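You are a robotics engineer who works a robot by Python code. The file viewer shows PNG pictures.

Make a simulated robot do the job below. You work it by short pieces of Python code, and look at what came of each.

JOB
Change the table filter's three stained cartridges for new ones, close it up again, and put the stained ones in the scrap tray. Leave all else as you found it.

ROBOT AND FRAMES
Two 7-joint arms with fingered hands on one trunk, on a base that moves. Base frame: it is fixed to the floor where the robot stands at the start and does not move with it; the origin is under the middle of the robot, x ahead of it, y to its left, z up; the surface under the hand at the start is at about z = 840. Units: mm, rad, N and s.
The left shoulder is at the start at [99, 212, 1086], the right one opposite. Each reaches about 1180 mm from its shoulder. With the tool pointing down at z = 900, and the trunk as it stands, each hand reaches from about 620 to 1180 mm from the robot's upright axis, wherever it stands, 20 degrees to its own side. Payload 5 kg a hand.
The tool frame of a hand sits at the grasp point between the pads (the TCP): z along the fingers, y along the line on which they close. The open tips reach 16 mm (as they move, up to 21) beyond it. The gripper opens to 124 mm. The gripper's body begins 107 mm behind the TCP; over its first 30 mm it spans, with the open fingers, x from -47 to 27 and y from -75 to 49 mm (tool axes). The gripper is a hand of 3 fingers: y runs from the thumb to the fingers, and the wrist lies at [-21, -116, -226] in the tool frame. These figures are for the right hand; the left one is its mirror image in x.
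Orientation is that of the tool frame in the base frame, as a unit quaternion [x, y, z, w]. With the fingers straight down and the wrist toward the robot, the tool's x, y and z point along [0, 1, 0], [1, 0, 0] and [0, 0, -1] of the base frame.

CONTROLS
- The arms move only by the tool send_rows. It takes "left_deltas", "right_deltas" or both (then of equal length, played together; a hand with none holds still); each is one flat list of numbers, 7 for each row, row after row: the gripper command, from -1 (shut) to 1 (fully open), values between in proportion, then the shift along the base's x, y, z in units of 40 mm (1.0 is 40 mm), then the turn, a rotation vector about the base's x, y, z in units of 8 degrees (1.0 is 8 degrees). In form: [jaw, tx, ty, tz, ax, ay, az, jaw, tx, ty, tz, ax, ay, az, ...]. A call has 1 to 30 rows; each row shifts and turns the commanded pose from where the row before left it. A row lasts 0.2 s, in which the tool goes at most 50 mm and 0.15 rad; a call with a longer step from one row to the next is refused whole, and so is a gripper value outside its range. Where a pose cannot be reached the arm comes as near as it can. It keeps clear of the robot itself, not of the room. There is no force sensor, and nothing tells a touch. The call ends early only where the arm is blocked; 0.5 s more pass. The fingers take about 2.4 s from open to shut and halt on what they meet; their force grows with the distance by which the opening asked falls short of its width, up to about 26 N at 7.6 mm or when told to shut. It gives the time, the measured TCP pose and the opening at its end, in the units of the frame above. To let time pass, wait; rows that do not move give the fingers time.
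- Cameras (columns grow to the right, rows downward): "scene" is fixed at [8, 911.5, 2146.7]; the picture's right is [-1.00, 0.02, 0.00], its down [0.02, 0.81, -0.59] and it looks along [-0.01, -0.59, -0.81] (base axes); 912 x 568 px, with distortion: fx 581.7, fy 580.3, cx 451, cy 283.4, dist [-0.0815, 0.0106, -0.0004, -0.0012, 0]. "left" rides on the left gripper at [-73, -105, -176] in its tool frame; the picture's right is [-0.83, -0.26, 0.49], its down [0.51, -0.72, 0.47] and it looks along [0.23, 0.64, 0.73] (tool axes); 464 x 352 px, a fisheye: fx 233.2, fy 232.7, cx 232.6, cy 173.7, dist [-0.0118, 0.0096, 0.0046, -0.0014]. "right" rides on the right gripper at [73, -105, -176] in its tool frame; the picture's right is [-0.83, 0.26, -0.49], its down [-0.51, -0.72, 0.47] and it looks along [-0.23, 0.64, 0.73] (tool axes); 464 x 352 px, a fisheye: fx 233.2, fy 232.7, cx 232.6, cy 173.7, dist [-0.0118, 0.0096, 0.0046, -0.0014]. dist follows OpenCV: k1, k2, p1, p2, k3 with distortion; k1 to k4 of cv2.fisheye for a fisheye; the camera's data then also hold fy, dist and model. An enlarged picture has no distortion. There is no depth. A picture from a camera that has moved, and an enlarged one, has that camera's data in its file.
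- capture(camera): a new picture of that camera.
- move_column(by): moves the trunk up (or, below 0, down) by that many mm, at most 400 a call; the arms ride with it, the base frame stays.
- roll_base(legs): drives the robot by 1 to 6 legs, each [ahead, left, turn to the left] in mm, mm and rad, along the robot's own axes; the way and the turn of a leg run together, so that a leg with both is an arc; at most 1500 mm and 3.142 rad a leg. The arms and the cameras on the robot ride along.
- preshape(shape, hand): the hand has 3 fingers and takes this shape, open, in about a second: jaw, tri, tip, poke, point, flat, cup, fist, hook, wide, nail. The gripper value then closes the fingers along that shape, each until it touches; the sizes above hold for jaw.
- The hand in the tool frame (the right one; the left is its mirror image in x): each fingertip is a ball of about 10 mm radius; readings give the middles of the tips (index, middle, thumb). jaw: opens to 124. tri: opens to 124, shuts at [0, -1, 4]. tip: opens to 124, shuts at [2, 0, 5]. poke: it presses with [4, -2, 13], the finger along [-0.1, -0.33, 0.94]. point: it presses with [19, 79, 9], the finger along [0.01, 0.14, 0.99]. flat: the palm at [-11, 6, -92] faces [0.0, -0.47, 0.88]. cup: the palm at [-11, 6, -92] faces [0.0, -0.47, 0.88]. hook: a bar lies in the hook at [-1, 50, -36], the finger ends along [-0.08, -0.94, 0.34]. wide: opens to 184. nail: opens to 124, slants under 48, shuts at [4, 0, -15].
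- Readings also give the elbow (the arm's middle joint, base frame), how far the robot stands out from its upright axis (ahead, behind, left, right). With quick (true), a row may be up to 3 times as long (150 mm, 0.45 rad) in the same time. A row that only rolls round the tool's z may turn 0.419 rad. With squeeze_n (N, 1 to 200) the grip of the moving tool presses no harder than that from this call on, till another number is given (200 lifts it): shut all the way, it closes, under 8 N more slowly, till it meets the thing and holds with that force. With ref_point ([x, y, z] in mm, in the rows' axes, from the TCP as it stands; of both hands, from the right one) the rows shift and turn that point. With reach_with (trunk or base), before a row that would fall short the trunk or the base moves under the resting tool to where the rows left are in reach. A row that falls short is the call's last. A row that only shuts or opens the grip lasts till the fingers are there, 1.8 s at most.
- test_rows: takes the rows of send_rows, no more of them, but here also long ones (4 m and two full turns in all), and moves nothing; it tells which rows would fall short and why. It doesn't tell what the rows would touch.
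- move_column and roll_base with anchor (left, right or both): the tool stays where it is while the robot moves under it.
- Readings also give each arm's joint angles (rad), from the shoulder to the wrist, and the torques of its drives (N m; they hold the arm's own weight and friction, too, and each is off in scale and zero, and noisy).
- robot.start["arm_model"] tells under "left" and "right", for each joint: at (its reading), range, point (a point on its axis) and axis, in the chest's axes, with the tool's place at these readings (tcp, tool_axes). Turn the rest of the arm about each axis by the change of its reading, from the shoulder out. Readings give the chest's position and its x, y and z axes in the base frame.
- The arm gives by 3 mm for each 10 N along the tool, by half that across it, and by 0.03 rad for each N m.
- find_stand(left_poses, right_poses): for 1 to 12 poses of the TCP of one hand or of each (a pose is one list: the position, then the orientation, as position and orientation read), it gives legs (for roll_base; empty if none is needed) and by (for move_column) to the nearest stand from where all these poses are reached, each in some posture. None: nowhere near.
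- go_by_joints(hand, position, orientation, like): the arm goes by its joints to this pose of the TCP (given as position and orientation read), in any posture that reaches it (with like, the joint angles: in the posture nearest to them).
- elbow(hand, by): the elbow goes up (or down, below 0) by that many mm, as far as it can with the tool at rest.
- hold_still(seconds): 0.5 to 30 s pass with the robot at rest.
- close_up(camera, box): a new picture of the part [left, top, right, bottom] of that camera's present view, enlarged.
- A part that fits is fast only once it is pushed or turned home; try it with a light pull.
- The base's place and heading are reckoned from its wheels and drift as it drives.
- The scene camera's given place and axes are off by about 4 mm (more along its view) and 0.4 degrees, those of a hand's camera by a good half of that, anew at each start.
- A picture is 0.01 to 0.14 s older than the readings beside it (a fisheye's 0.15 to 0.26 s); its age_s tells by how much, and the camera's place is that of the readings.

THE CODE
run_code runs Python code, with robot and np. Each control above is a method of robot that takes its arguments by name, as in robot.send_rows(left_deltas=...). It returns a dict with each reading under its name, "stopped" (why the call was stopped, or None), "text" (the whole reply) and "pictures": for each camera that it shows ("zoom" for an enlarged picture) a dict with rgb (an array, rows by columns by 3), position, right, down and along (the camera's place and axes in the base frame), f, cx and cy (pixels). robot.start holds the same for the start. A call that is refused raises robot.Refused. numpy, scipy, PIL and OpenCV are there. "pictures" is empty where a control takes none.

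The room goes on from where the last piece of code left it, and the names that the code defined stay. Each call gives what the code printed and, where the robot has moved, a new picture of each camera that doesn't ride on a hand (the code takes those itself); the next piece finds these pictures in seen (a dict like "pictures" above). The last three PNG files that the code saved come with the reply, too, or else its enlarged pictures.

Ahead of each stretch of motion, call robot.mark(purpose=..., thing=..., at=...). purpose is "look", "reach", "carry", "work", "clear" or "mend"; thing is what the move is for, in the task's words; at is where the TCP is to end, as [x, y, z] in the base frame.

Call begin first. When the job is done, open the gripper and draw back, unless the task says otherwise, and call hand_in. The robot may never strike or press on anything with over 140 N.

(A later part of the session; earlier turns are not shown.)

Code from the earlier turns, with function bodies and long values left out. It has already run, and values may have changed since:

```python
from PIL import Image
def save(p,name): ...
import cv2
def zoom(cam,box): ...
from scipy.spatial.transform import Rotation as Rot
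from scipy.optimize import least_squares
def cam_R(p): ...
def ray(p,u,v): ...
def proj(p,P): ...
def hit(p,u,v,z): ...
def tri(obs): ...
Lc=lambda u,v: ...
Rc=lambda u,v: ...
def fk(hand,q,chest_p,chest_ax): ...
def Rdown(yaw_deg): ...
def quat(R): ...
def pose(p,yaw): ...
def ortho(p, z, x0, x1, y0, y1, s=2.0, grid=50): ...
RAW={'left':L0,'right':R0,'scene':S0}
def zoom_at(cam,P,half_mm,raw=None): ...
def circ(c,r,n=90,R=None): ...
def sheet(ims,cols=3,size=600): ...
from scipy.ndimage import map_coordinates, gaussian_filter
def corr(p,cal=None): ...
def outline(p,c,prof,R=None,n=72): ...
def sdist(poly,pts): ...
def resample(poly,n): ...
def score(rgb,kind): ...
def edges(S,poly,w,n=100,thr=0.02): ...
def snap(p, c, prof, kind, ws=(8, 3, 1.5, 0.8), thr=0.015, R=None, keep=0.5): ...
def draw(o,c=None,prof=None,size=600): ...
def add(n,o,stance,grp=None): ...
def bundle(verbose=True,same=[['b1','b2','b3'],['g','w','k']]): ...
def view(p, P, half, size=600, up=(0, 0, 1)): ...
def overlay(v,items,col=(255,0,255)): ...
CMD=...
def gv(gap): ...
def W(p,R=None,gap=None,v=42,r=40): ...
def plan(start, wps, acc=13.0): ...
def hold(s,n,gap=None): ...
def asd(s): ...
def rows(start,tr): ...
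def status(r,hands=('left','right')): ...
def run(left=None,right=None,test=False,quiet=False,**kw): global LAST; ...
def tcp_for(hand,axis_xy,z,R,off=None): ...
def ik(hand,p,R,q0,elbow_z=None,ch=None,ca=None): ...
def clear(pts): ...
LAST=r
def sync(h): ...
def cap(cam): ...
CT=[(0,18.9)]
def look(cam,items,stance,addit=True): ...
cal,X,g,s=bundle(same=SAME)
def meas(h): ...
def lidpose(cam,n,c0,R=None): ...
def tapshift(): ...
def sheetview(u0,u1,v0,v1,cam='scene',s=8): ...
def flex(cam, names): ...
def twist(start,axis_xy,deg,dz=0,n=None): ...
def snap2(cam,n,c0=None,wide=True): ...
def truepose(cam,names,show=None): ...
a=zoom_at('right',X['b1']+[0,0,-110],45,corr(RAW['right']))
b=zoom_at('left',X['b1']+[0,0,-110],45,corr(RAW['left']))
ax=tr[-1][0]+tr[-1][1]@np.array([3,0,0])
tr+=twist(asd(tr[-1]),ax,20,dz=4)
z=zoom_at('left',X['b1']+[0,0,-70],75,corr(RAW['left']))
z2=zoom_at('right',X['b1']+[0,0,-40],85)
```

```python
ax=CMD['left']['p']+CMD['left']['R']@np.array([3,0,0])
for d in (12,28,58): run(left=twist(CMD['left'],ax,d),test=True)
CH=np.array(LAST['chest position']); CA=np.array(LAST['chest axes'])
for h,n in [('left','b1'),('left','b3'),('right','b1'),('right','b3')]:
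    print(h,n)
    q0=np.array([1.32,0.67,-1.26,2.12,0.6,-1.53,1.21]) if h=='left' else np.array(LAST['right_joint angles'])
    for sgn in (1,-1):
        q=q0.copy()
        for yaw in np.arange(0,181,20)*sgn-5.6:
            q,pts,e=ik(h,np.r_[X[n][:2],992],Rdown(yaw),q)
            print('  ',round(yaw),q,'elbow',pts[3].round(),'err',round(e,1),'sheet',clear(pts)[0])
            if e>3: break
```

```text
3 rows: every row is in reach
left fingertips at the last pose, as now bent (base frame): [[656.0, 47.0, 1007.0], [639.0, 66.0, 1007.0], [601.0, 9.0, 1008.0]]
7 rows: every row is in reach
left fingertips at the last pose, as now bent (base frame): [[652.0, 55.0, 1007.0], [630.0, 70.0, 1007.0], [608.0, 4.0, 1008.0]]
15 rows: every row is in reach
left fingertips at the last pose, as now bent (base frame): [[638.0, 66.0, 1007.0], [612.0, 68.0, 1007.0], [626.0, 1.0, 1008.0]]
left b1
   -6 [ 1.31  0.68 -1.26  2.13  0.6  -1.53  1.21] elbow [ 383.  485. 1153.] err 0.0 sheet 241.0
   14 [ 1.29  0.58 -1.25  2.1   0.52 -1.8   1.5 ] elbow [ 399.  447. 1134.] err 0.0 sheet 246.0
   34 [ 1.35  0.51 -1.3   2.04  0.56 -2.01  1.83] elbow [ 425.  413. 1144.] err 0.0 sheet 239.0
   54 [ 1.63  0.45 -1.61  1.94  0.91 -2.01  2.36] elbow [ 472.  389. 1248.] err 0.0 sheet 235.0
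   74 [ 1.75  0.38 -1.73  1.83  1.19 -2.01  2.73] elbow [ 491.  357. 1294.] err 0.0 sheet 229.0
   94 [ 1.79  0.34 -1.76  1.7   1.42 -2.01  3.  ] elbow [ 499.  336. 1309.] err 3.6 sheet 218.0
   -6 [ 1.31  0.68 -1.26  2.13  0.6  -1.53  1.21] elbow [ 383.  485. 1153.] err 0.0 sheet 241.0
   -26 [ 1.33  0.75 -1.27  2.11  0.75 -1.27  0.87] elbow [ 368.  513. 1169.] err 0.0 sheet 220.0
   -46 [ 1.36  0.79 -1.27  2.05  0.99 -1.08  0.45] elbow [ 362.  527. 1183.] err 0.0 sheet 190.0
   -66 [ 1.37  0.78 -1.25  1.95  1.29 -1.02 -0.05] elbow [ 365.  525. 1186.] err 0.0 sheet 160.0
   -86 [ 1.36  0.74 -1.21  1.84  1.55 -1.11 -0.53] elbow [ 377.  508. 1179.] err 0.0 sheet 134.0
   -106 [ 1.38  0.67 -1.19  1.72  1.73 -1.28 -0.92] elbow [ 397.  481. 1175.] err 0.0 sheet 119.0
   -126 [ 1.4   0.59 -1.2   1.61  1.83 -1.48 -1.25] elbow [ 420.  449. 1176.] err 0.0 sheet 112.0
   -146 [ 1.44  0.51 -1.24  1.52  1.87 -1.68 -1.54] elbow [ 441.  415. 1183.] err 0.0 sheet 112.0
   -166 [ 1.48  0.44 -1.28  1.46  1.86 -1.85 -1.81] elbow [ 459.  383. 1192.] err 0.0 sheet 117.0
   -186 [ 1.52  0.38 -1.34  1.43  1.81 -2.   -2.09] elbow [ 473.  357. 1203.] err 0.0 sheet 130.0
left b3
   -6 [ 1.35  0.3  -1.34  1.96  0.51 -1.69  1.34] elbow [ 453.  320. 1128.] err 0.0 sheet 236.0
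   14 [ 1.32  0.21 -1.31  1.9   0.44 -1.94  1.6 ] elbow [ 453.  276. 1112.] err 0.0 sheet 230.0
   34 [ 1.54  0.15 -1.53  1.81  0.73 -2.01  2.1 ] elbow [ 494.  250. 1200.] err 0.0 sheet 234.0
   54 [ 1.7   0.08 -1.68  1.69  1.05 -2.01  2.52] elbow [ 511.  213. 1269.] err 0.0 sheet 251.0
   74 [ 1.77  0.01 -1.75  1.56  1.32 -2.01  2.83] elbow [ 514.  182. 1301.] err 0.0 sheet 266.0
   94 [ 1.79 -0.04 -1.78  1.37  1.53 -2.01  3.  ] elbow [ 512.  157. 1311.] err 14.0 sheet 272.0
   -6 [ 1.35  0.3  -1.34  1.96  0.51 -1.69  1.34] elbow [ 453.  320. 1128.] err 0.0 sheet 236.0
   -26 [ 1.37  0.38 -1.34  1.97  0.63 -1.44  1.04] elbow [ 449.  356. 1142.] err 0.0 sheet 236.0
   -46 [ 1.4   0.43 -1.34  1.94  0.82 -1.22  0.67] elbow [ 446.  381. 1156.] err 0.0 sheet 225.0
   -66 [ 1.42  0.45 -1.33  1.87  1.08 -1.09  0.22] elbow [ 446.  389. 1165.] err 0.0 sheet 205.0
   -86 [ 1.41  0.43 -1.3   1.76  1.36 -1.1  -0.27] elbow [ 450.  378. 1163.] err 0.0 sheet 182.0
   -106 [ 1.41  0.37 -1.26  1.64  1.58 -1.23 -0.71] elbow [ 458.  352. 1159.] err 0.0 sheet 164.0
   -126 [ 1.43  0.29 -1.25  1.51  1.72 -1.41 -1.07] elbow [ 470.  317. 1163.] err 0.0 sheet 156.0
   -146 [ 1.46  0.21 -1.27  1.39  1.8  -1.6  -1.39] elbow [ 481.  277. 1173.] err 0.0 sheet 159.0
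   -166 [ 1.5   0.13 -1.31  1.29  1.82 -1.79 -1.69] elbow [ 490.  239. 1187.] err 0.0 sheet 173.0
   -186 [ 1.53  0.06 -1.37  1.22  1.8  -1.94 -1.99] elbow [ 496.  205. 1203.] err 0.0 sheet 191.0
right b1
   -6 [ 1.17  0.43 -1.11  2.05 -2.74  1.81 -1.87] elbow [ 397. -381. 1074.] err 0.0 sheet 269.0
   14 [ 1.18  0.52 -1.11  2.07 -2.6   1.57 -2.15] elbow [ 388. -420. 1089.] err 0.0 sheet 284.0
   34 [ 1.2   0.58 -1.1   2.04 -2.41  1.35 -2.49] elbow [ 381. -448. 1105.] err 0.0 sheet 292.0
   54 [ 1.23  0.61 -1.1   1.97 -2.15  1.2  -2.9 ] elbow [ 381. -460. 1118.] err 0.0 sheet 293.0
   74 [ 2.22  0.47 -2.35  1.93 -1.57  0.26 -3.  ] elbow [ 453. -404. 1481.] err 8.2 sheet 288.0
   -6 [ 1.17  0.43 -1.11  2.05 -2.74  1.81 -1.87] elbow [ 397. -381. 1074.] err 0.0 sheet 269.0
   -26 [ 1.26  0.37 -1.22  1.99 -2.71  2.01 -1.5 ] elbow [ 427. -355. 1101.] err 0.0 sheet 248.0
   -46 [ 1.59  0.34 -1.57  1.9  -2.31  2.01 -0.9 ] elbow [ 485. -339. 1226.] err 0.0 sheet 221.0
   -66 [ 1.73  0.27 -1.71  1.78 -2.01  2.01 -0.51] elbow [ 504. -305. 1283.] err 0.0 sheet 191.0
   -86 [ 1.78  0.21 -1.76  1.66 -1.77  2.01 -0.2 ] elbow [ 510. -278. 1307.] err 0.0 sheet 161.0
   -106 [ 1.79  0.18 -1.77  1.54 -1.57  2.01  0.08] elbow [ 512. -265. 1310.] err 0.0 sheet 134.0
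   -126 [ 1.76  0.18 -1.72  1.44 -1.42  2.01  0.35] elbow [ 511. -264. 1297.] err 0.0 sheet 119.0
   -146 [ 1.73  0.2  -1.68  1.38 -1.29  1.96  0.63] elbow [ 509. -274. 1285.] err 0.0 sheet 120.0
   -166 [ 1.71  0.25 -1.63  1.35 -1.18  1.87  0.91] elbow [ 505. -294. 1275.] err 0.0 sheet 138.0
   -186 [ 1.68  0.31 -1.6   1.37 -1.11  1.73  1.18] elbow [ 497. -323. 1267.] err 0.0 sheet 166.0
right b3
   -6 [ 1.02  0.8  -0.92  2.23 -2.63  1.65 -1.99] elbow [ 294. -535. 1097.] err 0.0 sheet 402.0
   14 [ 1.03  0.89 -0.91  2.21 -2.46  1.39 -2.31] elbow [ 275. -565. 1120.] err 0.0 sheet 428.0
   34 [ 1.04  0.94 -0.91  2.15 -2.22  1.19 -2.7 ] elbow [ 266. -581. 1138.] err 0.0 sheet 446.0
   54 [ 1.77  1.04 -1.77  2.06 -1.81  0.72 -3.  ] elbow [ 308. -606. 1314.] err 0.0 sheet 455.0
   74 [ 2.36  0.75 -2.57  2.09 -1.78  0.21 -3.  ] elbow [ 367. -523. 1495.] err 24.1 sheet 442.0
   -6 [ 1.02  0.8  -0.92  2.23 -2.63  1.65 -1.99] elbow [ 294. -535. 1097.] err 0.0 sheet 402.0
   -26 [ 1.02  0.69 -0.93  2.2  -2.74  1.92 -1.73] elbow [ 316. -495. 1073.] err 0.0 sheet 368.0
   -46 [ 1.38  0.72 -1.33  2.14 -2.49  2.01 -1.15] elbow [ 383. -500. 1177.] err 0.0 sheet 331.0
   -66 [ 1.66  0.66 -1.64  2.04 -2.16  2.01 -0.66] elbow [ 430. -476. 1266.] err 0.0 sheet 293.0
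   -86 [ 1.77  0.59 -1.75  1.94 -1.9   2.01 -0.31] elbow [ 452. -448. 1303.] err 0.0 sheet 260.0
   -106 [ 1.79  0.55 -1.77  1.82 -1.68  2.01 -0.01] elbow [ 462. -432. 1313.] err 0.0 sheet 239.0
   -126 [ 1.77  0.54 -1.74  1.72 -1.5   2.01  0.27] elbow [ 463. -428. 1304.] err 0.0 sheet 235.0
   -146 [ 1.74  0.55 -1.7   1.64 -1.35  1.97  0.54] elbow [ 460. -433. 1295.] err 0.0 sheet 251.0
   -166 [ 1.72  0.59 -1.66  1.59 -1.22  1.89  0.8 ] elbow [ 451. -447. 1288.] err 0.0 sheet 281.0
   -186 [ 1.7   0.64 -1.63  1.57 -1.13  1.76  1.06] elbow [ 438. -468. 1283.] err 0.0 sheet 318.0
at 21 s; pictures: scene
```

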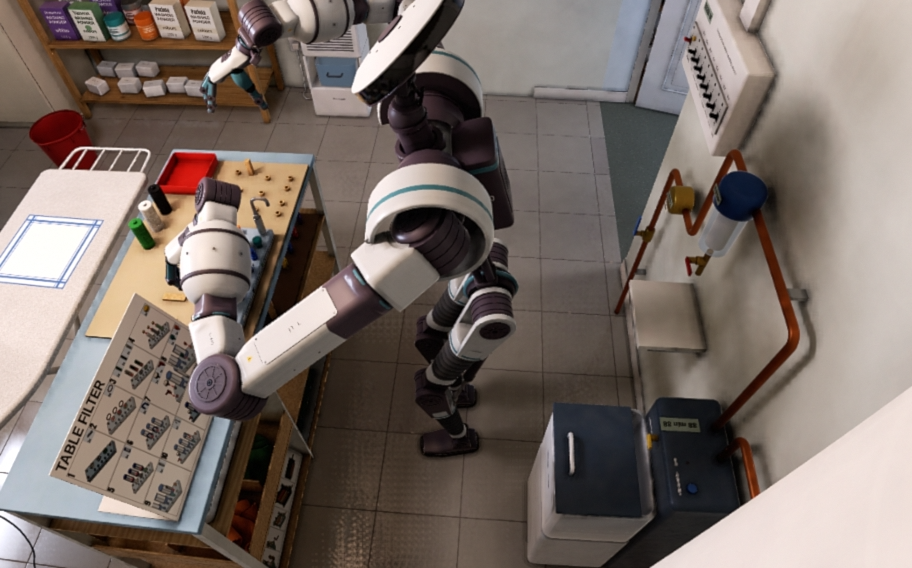

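```python
p,R=meas('left'); k=464/800
P,e=tri([(corr(z),302*k,425*k),(corr(z2),128*k,391*k)]); print('thumb knuckle disc, tool frame',R.T@(P-p),e,P)
for nm,(u,v) in dict(idx_distal=(399,180),idx_mid=(358,48)).items():
    c=corr(z2); d=R.T@ray(c,u*k,v*k); o=R.T@(c['position']-p); print(nm,[ (o+d*(xx-o[0])/d[0]).round(1) for xx in (-22,-18)])
a=zoom_at('right',p+[-20,-20,25],80,corr(RAW['right'])); v=view(a,p+[-15,-15,20],80,1000)
Image.fromarray(np.clip(v['rgb']*1.5,0,255).astype(np.uint8)).save('a.png')
a=zoom_at('scene',p+[0,0,20],110,corr(RAW['scene'])); save(a,'b.png')
```

```text
thumb knuckle disc, tool frame [ -6.07 -40.19 -13.65] [0.14, 0.14] [ 594.77    5.01 1018.01]
idx_distal [array([-22. ,  37.8, -13.8]), array([-18. ,  44.8,  -7.2])]
idx_mid [array([-22. ,  48.9, -39.7]), array([-18. ,  56.1, -33.6])]
at 21 s; pictures: a.png, b.png
```

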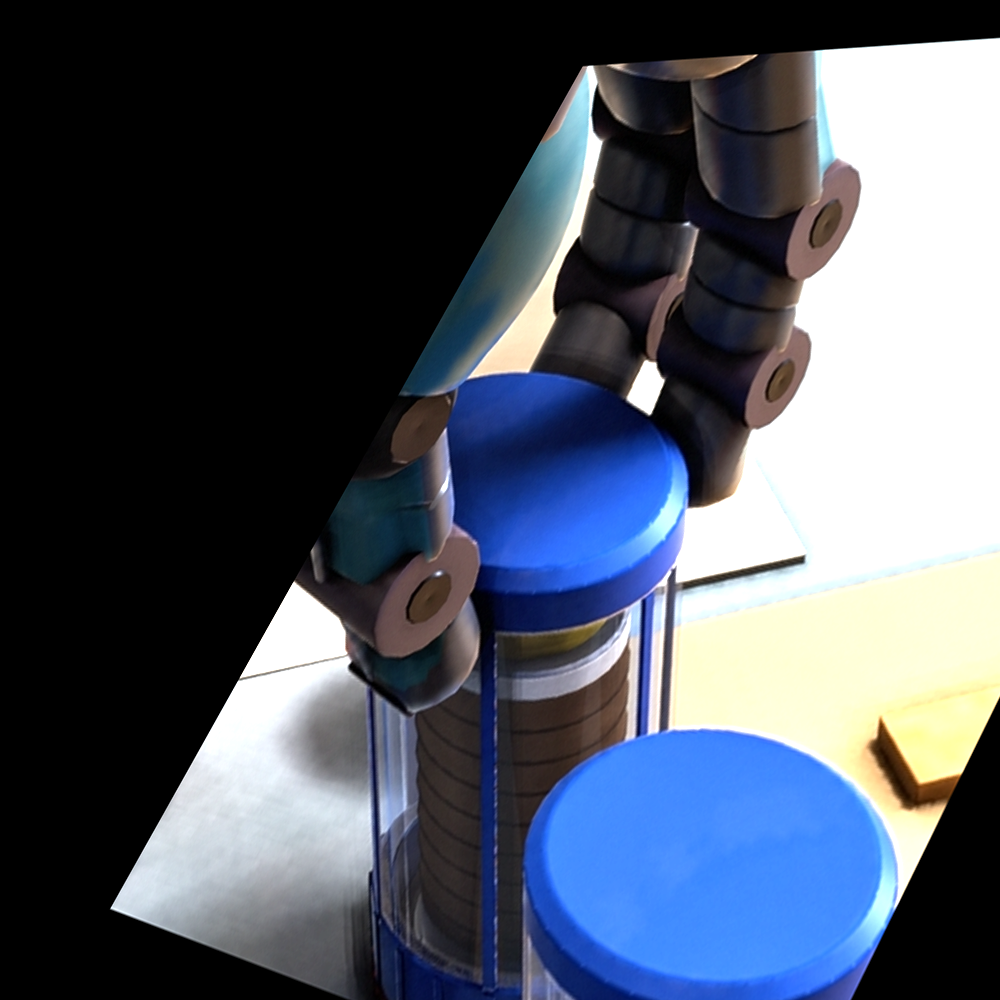

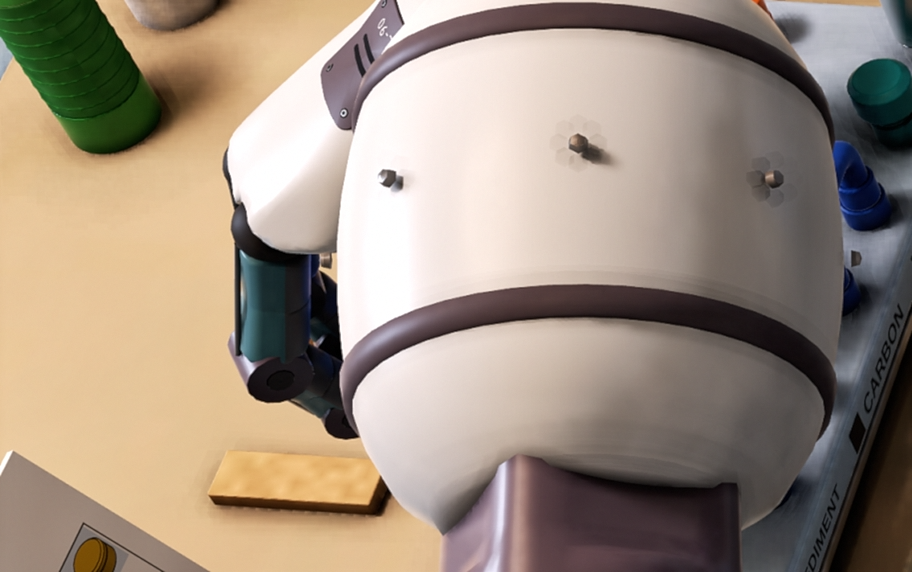

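```python
robot.mark(purpose='work',thing='sediment bowl',at=[626,32,1004])
ax=CMD['left']['p']+CMD['left']['R']@np.array([3,0,0])
tr=twist(CMD['left'],ax,30,n=6)
tr=[(p+np.array([-0.3,0,-6])*min(1,(i+1)/2),R,g) for i,(p,R,g) in enumerate(tr)]
run(left=tr); print(LAST['left_joint torques'])
tapshift(); cap('left'); cap('right')
_,ds=look('right',['b1','b2','b3'],2,False)
z=zoom_at('left',X['b1']+[0,0,-70],75,corr(RAW['left'])); z2=zoom_at('right',X['b1']+[0,0,-40],85)
sheet([z['rgb'],z2['rgb']],2,800).save('b.png')
```

```text
left at [ 627.    34.1 1002.5] meas-cmd [ 1.66  1.34 -1.2 ] rot mrad [ -1.25 -12.41   1.03] gap 42.2 
   tips [[-10.1, 31.1, 5.0], [16.7, 34.0, 5.0], [-1.1, -33.8, 3.3]] q [1.702, 0.429, -1.662, 1.911, 1.016, -2.002, 2.485] elbow [481.0, 381.7, 1276.7]
t 22.7 chest [18.2, -0.6, 1346.0] base [-0.5, 0.4, 0.002] stopped None
[43.84, -1.85, 19.5, 3.65, -1.05, -1.89, -0.28]
{'tap': (-2.11, 2.81, 0.98), 'corner': (-1.88, 2.81, 1.0), 'sock': (0.0, 0.0, 1.0), 'sock2': (0.0, 0.0, 1.0)}
b1 right lateral [-2.12  2.01  1.09] range 6.0 36 0.19
b2 right lateral [-2.13  2.56  1.05] range 4.2 97 0.14
b3 right lateral [-1.9   3.41  0.99] range 5.2 94 0.11
at 23 s; pictures: scene, b.png
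```

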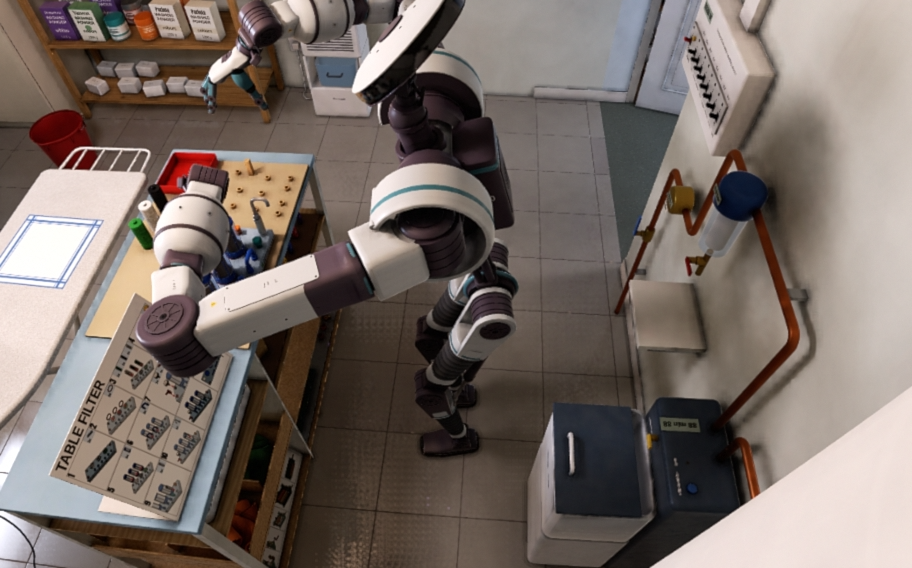

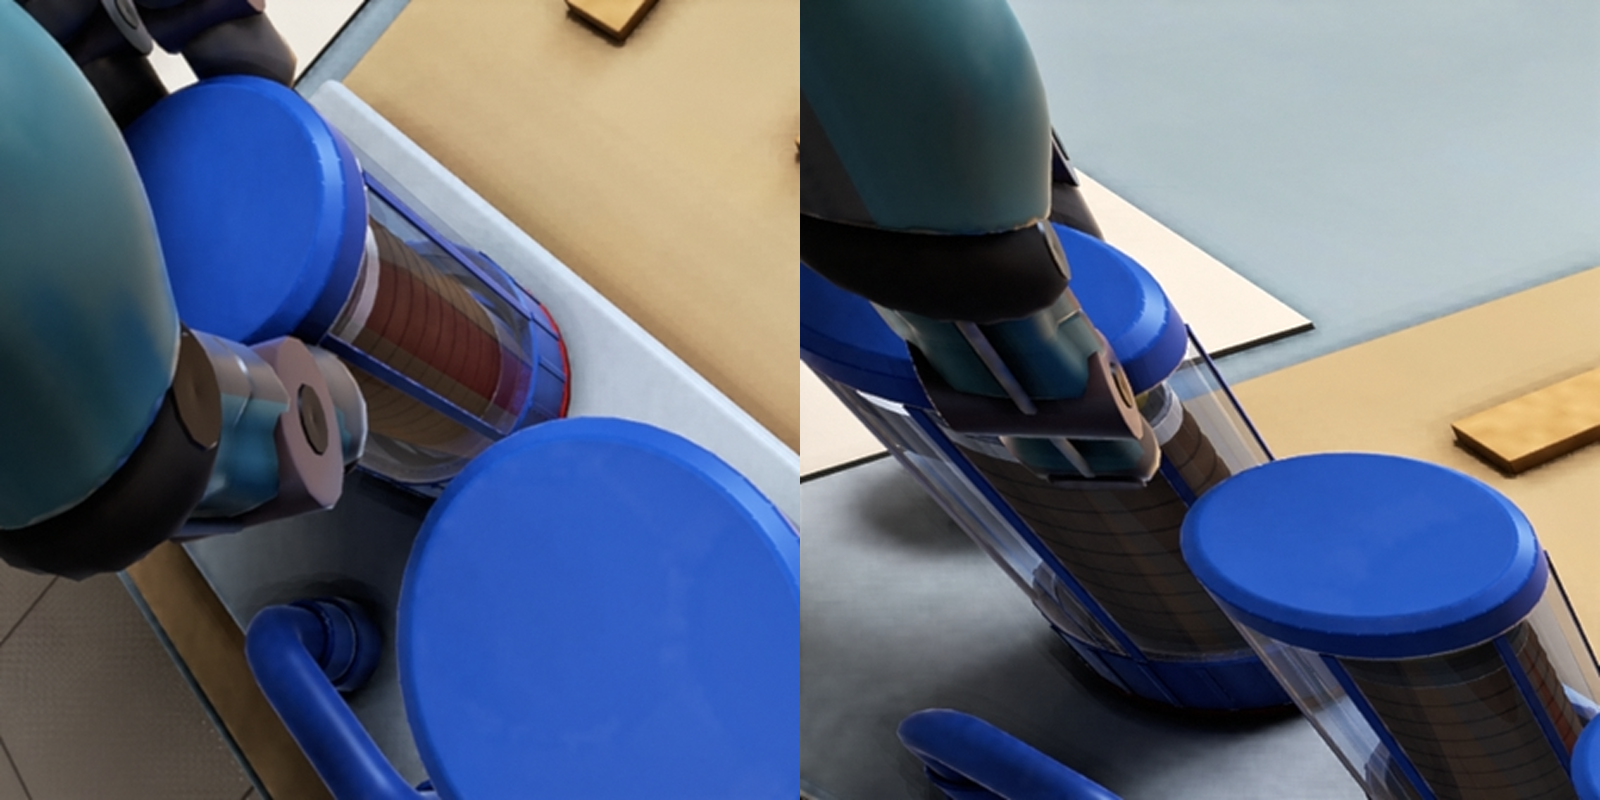

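```python
cap('scene')
a=zoom_at('scene',[620,-10,900],50,corr(RAW['scene'])); v=view(a,[620,-10,900],75,1000)
Image.fromarray(np.clip(v['rgb']*1.6,0,255).astype(np.uint8)).save('a.png')
b=zoom_at('left',[640,25,890],25,corr(RAW['left'])); v=view(b,[635,25,890],30,900); save(v,'b.png')
```

```text
at 23 s; pictures: a.png, b.png
```

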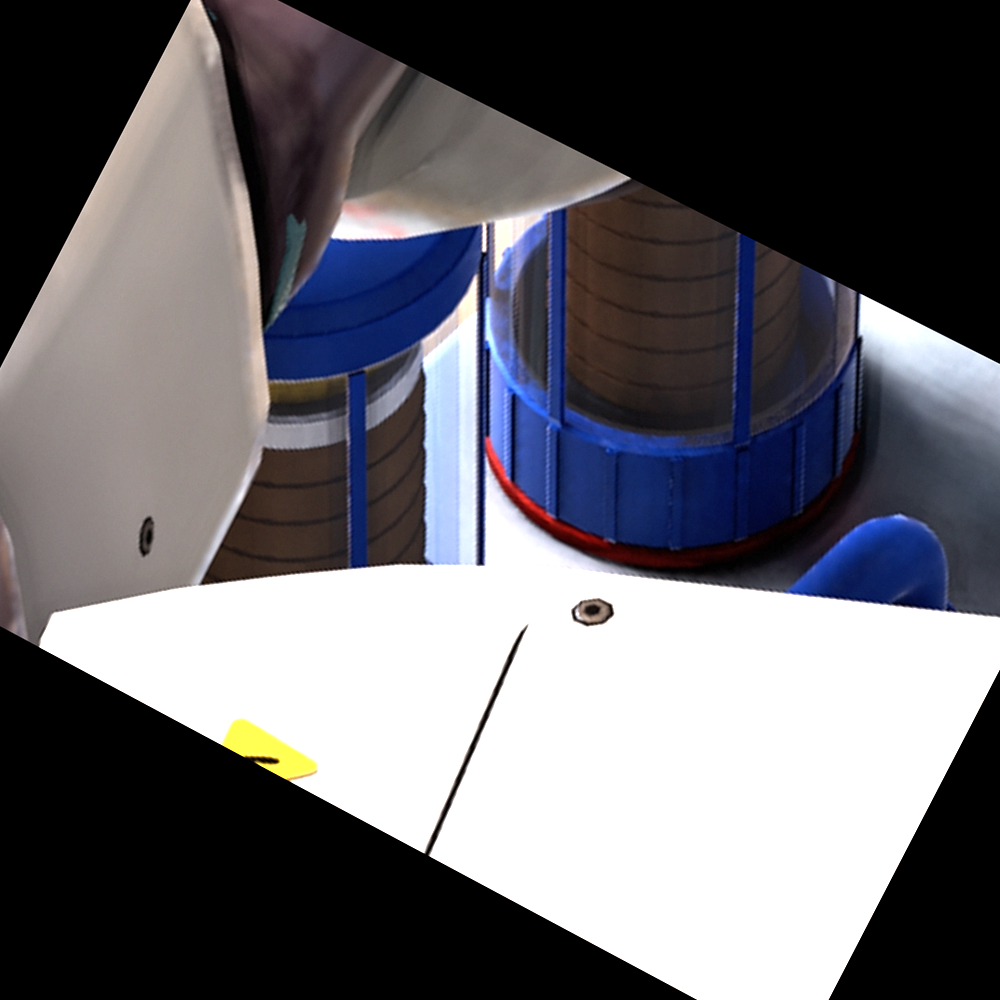

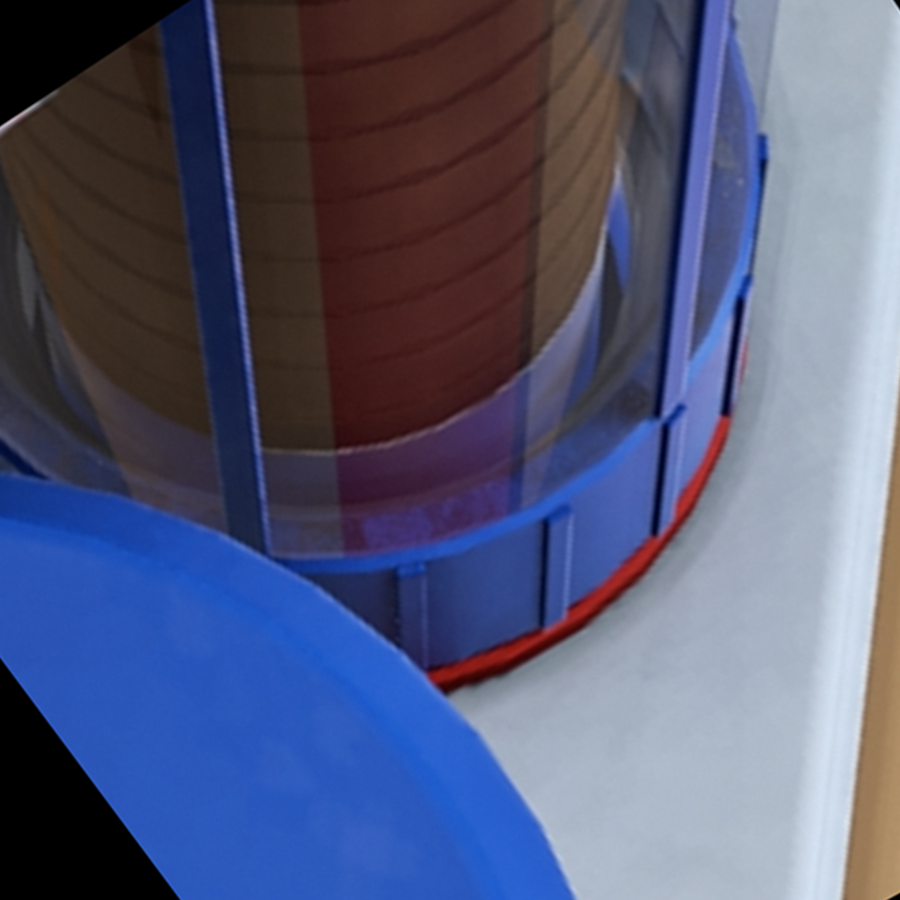

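```python
robot.mark(purpose='work',thing='sediment bowl',at=[628,32,1004])
ax=CMD['left']['p']+CMD['left']['R']@np.array([3,0,0])
tr=twist(CMD['left'],ax,28,dz=2,n=5); tr+=hold(tr[-1],2)
run(left=tr); print(LAST['left_joint torques'])
tapshift(); cap('left'); cap('right'); cap('scene')
_,ds=look('right',['b2','b3'],2,False)
z=zoom_at('left',X['b1']+[0,0,-70],75,corr(RAW['left'])); z2=zoom_at('right',X['b1']+[0,0,-40],85)
sheet([z['rgb'],z2['rgb']],2,800).save('b.png')
a=zoom_at('scene',[620,10,930],70,corr(RAW['scene'])); v=view(a,[620,10,930],85,1000)
Image.fromarray(np.clip(v['rgb']*1.3,0,255).astype(np.uint8)).save('a.png')
```

```text
left at [ 628.8   35.2 1002. ] meas-cmd [ 3.07  1.04 -3.7 ] rot mrad [ 5.93 -3.92  3.93] gap 42.2 
   tips [[-10.1, 31.1, 5.0], [16.1, 32.9, 4.7], [-1.1, -33.8, 3.3]] q [1.817, 0.34, -1.784, 1.744, 1.386, -1.995, 2.943] elbow [496.0, 340.5, 1326.9]
t 24.1 chest [18.4, -0.3, 1346.3] base [-0.5, 0.4, 0.002] stopped None
[47.94, -2.81, 20.68, 0.93, -0.28, -2.65, -0.13]
{'tap': (-2.11, 2.81, 0.98), 'corner': (-1.88, 2.81, 1.0), 'sock': (0.0, 0.0, 1.0), 'sock2': (0.0, 0.0, 1.0)}
b2 right lateral [-1.45  1.71  0.69] range 3.2 98 0.14
b3 right lateral [-1.35  2.41  0.7 ] range 4.6 94 0.12
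at 24 s; pictures: scene, b.png, a.png
```

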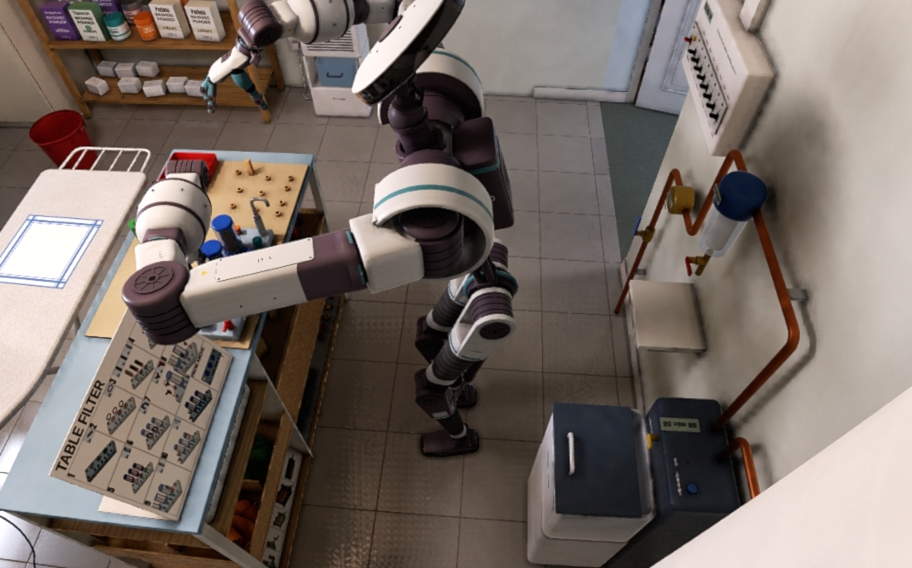

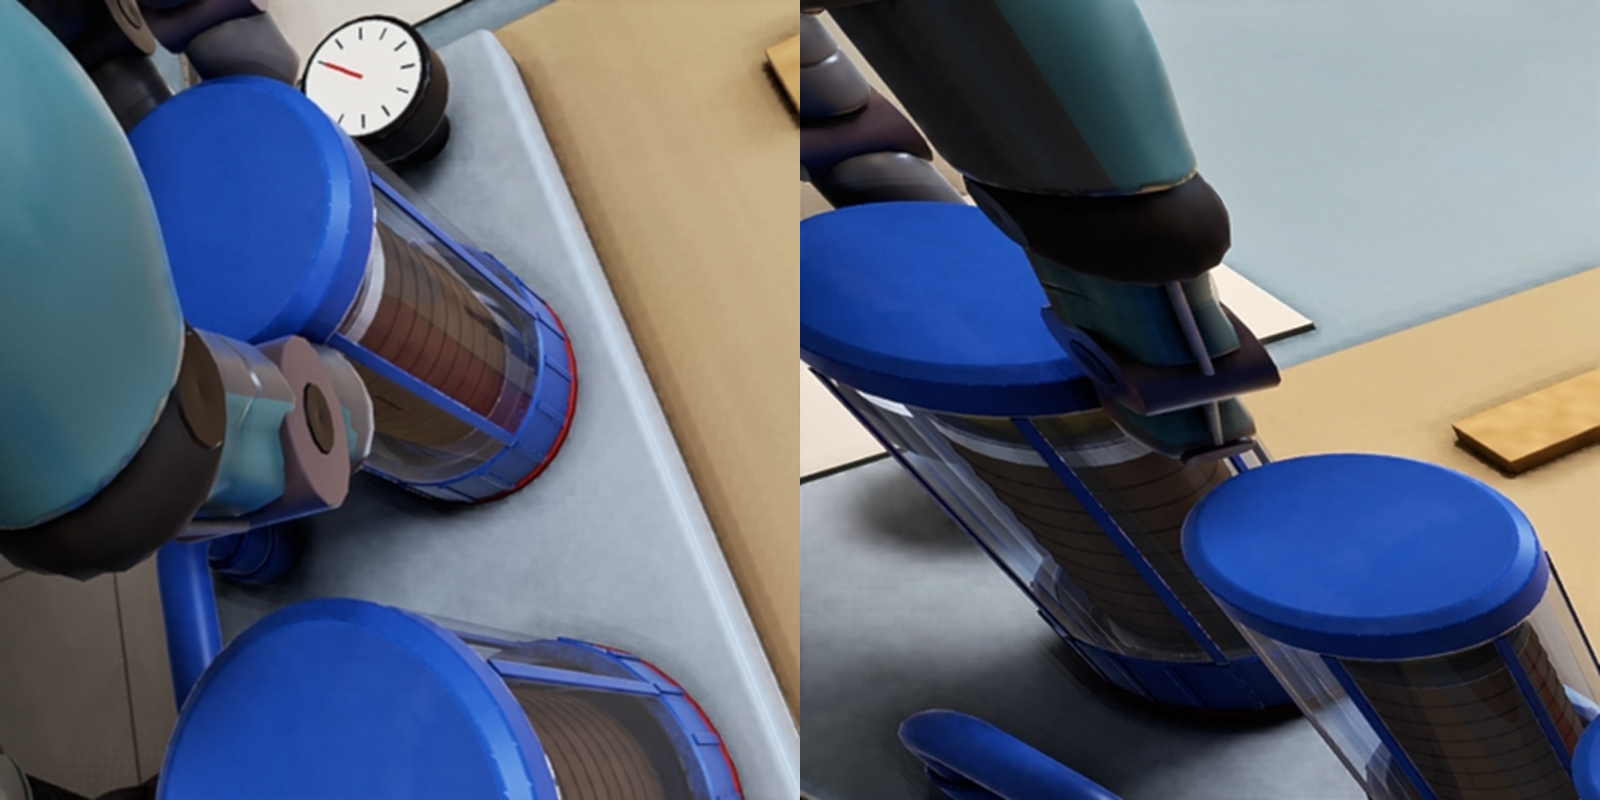

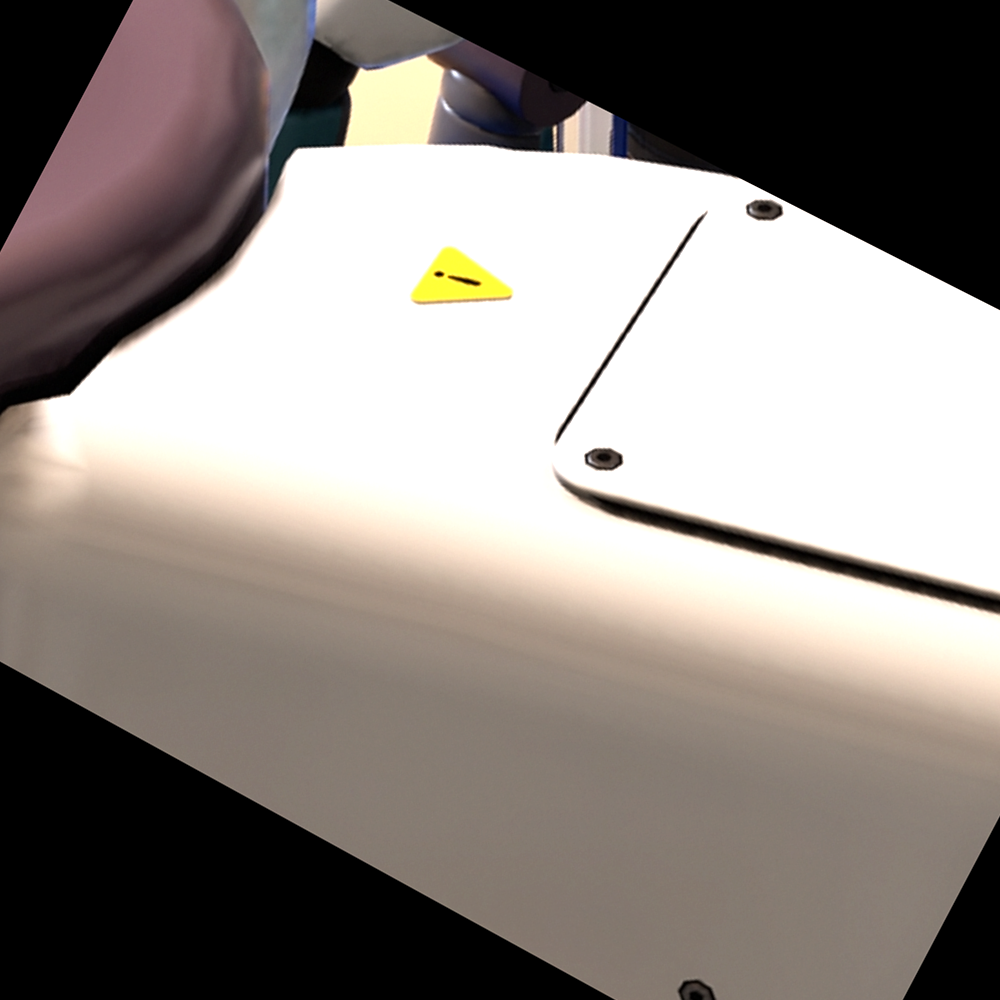

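```python
o2,_=look('left',['b2'],9,False); o1,_=look('left',['b1'],9,False)
print(o1['b1']['c'],o2['b2']['c'])
raw=corr(RAW['left']); ims=[]
for n in ['b1','b2']:
    c=np.r_[X[n][:2]+[1.5,3],886]; d=raw['position']-c; d[2]=0; d/=np.linalg.norm(d)
    P=c+d*22; zf=zoom_at('left',P,28,raw); v=view(zf,P,30,900); ims.append(np.clip(v['rgb']*1.2,0,255).astype(np.uint8))
    print(n,'elev',np.degrees(np.arcsin(-v['along'][2])))
raw=corr(RAW['right'])
for n in ['b1','b2']:
    c=np.r_[X[n][:2]+[1.5,3],888]; d=raw['position']-c; d[2]=0; d/=np.linalg.norm(d)
    P=c+d*22; zf=zoom_at('right',P,28,raw); v=view(zf,P,30,900); ims.append(np.clip(v['rgb']*2.5,0,255).astype(np.uint8))
    print(n,'elev',np.degrees(np.arcsin(-v['along'][2])))
sheet(ims,2,900).save('a.png')
```

```text
b2 left lateral [ 0.87  4.11 -0.12] range -1.1 84 0.19
b1 left lateral [1.08 3.99 1.92] range -1.2 48 0.15
[ 625.03   37.   1011.68] [ 615.93  -51.83 1009.62]
b1 elev 70.0386553506341
b2 elev 78.04852697543333
b1 elev 51.22068185603995
b2 elev 57.97789089568974
at 24 s; pictures: a.png
```

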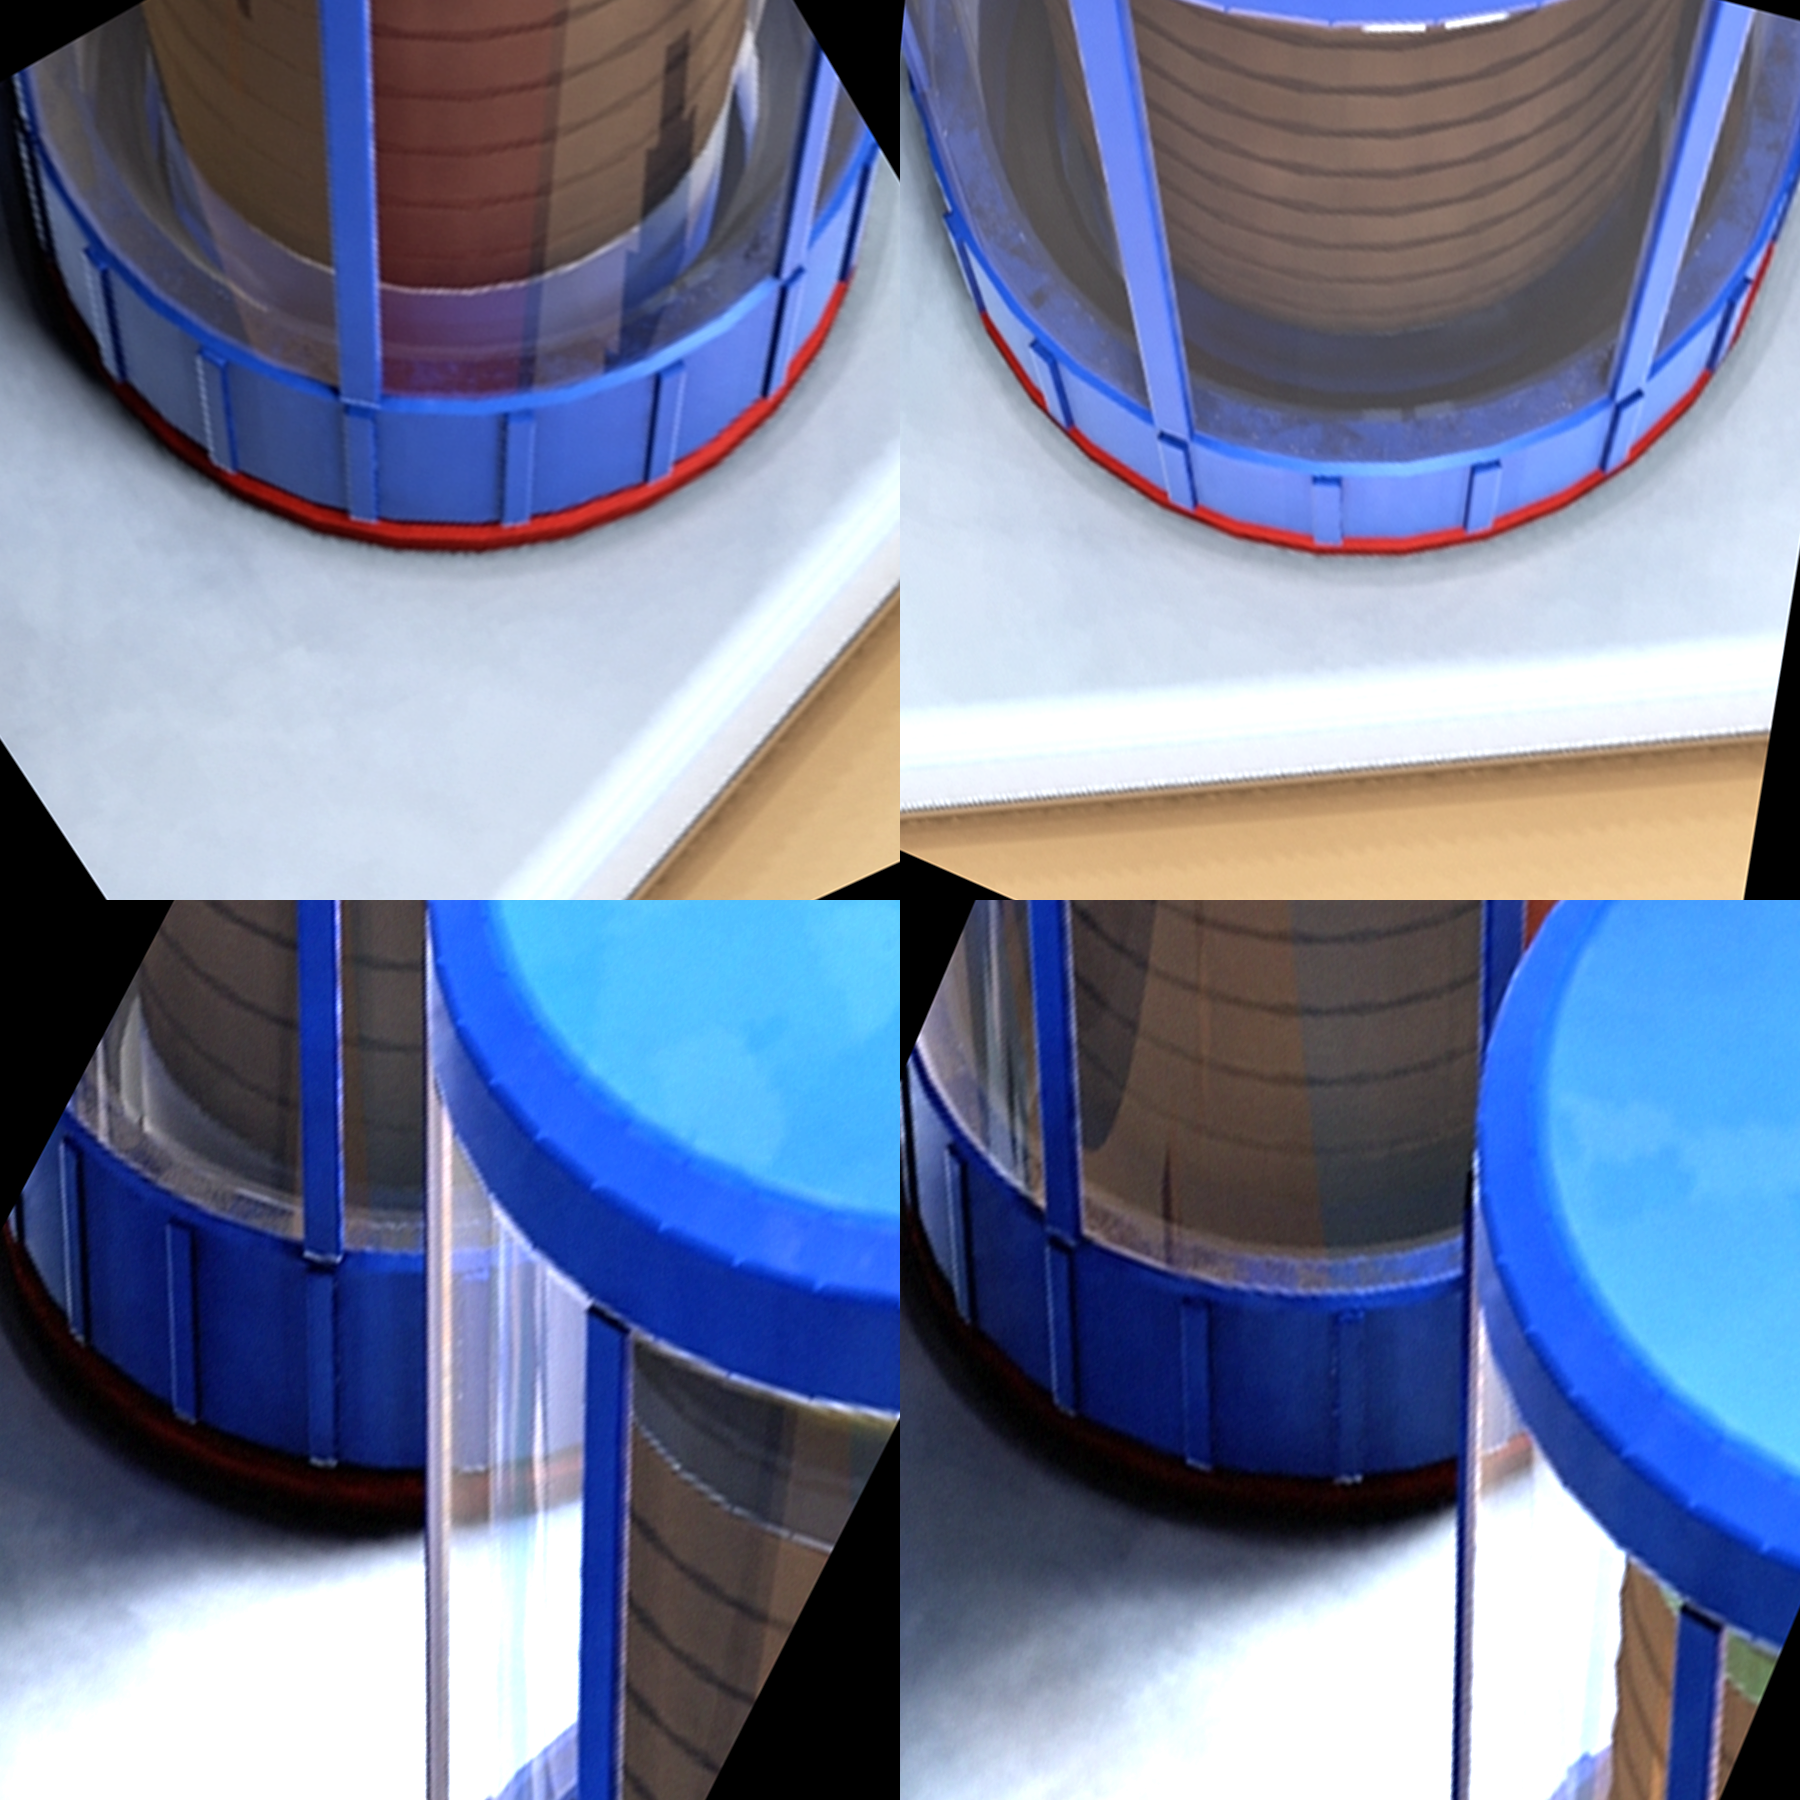

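```python
raw=corr(RAW['left']); VV={}
for n,px in [('b1',dict(band=293,top=412,bot=524,ring=550)),('b2',dict(band=333,top=474,bot=539,ring=555))]:
    c=np.r_[X[n][:2]+[1.5,3],886]; d=raw['position']-c; d[2]=0; d/=np.linalg.norm(d)
    P=c+d*22; zf=zoom_at('left',P,28,raw); v=view(zf,P,30,900); VV[n]=v
    col=v['rgb'][:,455:470].mean(1)
    print(n,[(y,col[y].round().astype(int).tolist()) for y in list(range(px['top']-18,px['top']+9,3))+list(range(px['bot']-6,px['ring']+9,3))])
    # radial position of ring edge
    rr=ray(v,462,px['ring']); o=v['position']; e=np.arcsin(-rr[2])
    H=o+rr*(883-o[2])/rr[2]; rad=(H-c)@d-2/np.sin(e)
    print(n,'ring centre radius',rad); off=rad-26.5
    for k,r0 in [('band',19),('top',28),('bot',28)]:
        rr=ray(v,462,px[k]); t=((r0+off)-(o-c)@d)/(rr@d); print('  ',k,(o+t*rr)[2])
```

```text
b1 [(394, [65, 53, 108]), (397, [59, 60, 130]), (400, [50, 73, 158]), (403, [43, 84, 180]), (406, [39, 86, 186]), (409, [40, 87, 187]), (412, [42, 85, 181]), (415, [42, 76, 164]), (418, [42, 70, 149]), (518, [46, 64, 127]), (521, [46, 44, 91]), (524, [57, 13, 34]), (527, [110, 21, 23]), (530, [140, 28, 23]), (533, [147, 29, 23]), (536, [144, 32, 28]), (539, [116, 22, 19]), (542, [85, 12, 10]), (545, [72, 11, 9]), (548, [58, 11, 11]), (551, [62, 39, 44]), (554, [82, 81, 90]), (557, [101, 109, 120])]
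b1 ring centre radius 25.944020190510926
   band 905.1257821822512
   top 907.7865204393383
   bot 886.5513003465334
b2 [(456, [65, 75, 125]), (459, [63, 78, 133]), (462, [77, 103, 167]), (465, [90, 128, 202]), (468, [87, 132, 210]), (471, [86, 132, 210]), (474, [87, 126, 205]), (477, [83, 113, 192]), (480, [85, 109, 186]), (533, [82, 90, 159]), (536, [109, 74, 123]), (539, [134, 48, 69]), (542, [152, 38, 40]), (545, [157, 41, 38]), (548, [136, 33, 30]), (551, [99, 21, 20]), (554, [95, 51, 55]), (557, [110, 99, 108]), (560, [107, 112, 122]), (563, [109, 117, 128])]
b2 ring centre radius 26.557125630254596
   band 907.0913660944697
   top 907.3111639282272
   bot 885.9156579472333
at 24 s; pictures: 241_zoom.png, 242_zoom.png
```

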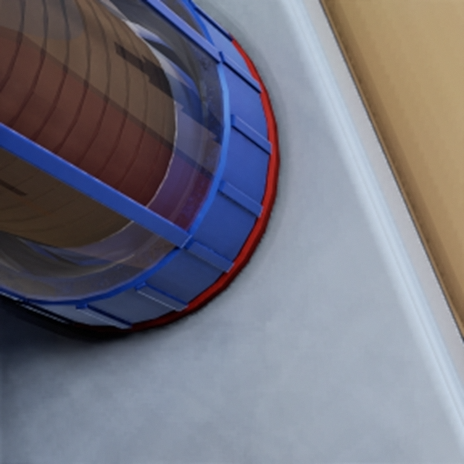

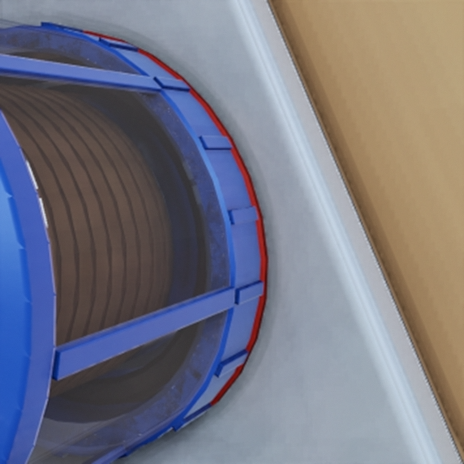

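```python
robot.mark(purpose='work',thing='sediment bowl',at=[624,33,1001])
ax=CMD['left']['p']+CMD['left']['R']@np.array([3,0,0])
tr=twist(CMD['left'],ax,-124,n=14)
tr=[(p+np.array([0.8,1.0,-6.5])*min(1,(i+1)/3),R,g) for i,(p,R,g) in enumerate(tr)]; tr+=hold(tr[-1],2)
run(left=tr,squeeze_n=13); print(LAST['left_joint torques'])
tapshift(); cap('left'); cap('right'); cap('scene')
z=zoom_at('left',X['b1']+[0,0,-70],75,corr(RAW['left'])); z2=zoom_at('right',X['b1']+[0,0,-40],85)
sheet([z['rgb'],z2['rgb']],2,800).save('b.png')
```

```text
Traceback (most recent call last):
  File "code37", line 6, in <module>
    run(left=tr,squeeze_n=13); print(LAST['left_joint torques'])
    ~~~^^^^^^^^^^^^^^^^^^^^^^
  File "code12", line 58, in run
    r=robot.send_rows(**{h+'_deltas':rows(CMD[h],t[i:i+sz]) for h,t in tr.items()},**kw); LAST=r
Refused: row 1 steps farther than a row can; nothing moved
at 24 s; pictures: scene
```

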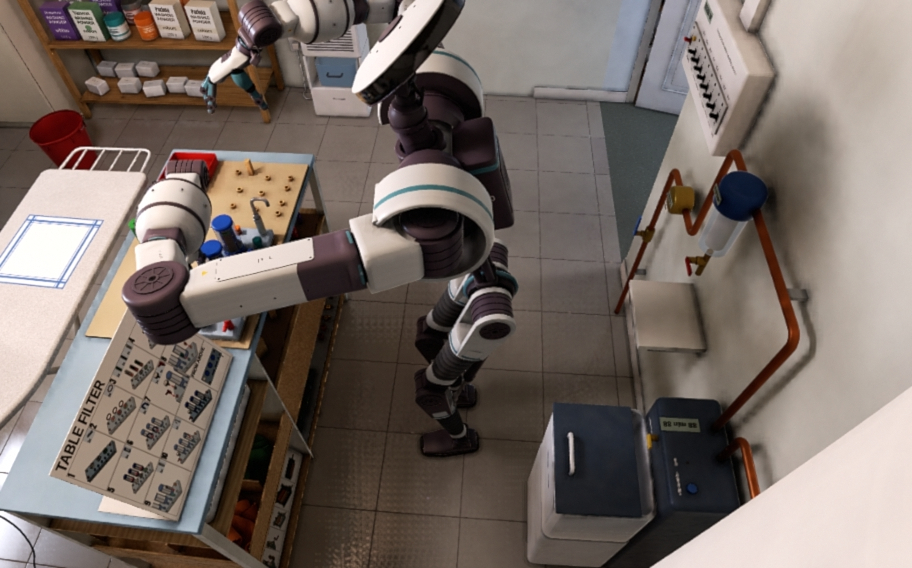

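```python
tr=twist(CMD['left'],ax,-124,n=16)
tr=[(p+np.array([0.8,1.0,-6.5])*min(1,(i+1)/2),R,g) for i,(p,R,g) in enumerate(tr)]; tr+=hold(tr[-1],2)
run(left=tr,squeeze_n=13); print(LAST['left_joint torques'])
tapshift(); cap('left'); cap('right'); cap('scene')
z=zoom_at('left',X['b1']+[0,0,-70],75,corr(RAW['left'])); z2=zoom_at('right',X['b1']+[0,0,-40],85)
sheet([z['rgb'],z2['rgb']],2,800).save('b.png')
```

```text
left at [ 621.2   31.8 1001.2] meas-cmd [-0.58 -1.01  2.  ] rot mrad [-3.64 -5.34  6.68] gap 46.4 
   tips [[-9.9, 31.3, 5.1], [16.8, 33.2, 5.7], [-5.4, -33.9, 3.3]] q [2.091, 0.7, -2.142, 2.093, 0.881, -0.721, 1.143] elbow [415.0, 497.1, 1417.6]
t 27.9 chest [16.7, 0.2, 1346.1] base [-0.5, 0.4, 0.002] stopped None
[36.98, 0.24, 15.1, -2.64, -1.69, -0.42, -0.67]
{'tap': (-2.11, 2.81, 0.99), 'corner': (-1.88, 2.81, 1.0), 'sock': (0.0, 0.0, 1.0), 'sock2': (0.0, 0.0, 1.0)}
at 28 s; pictures: scene, b.png
```

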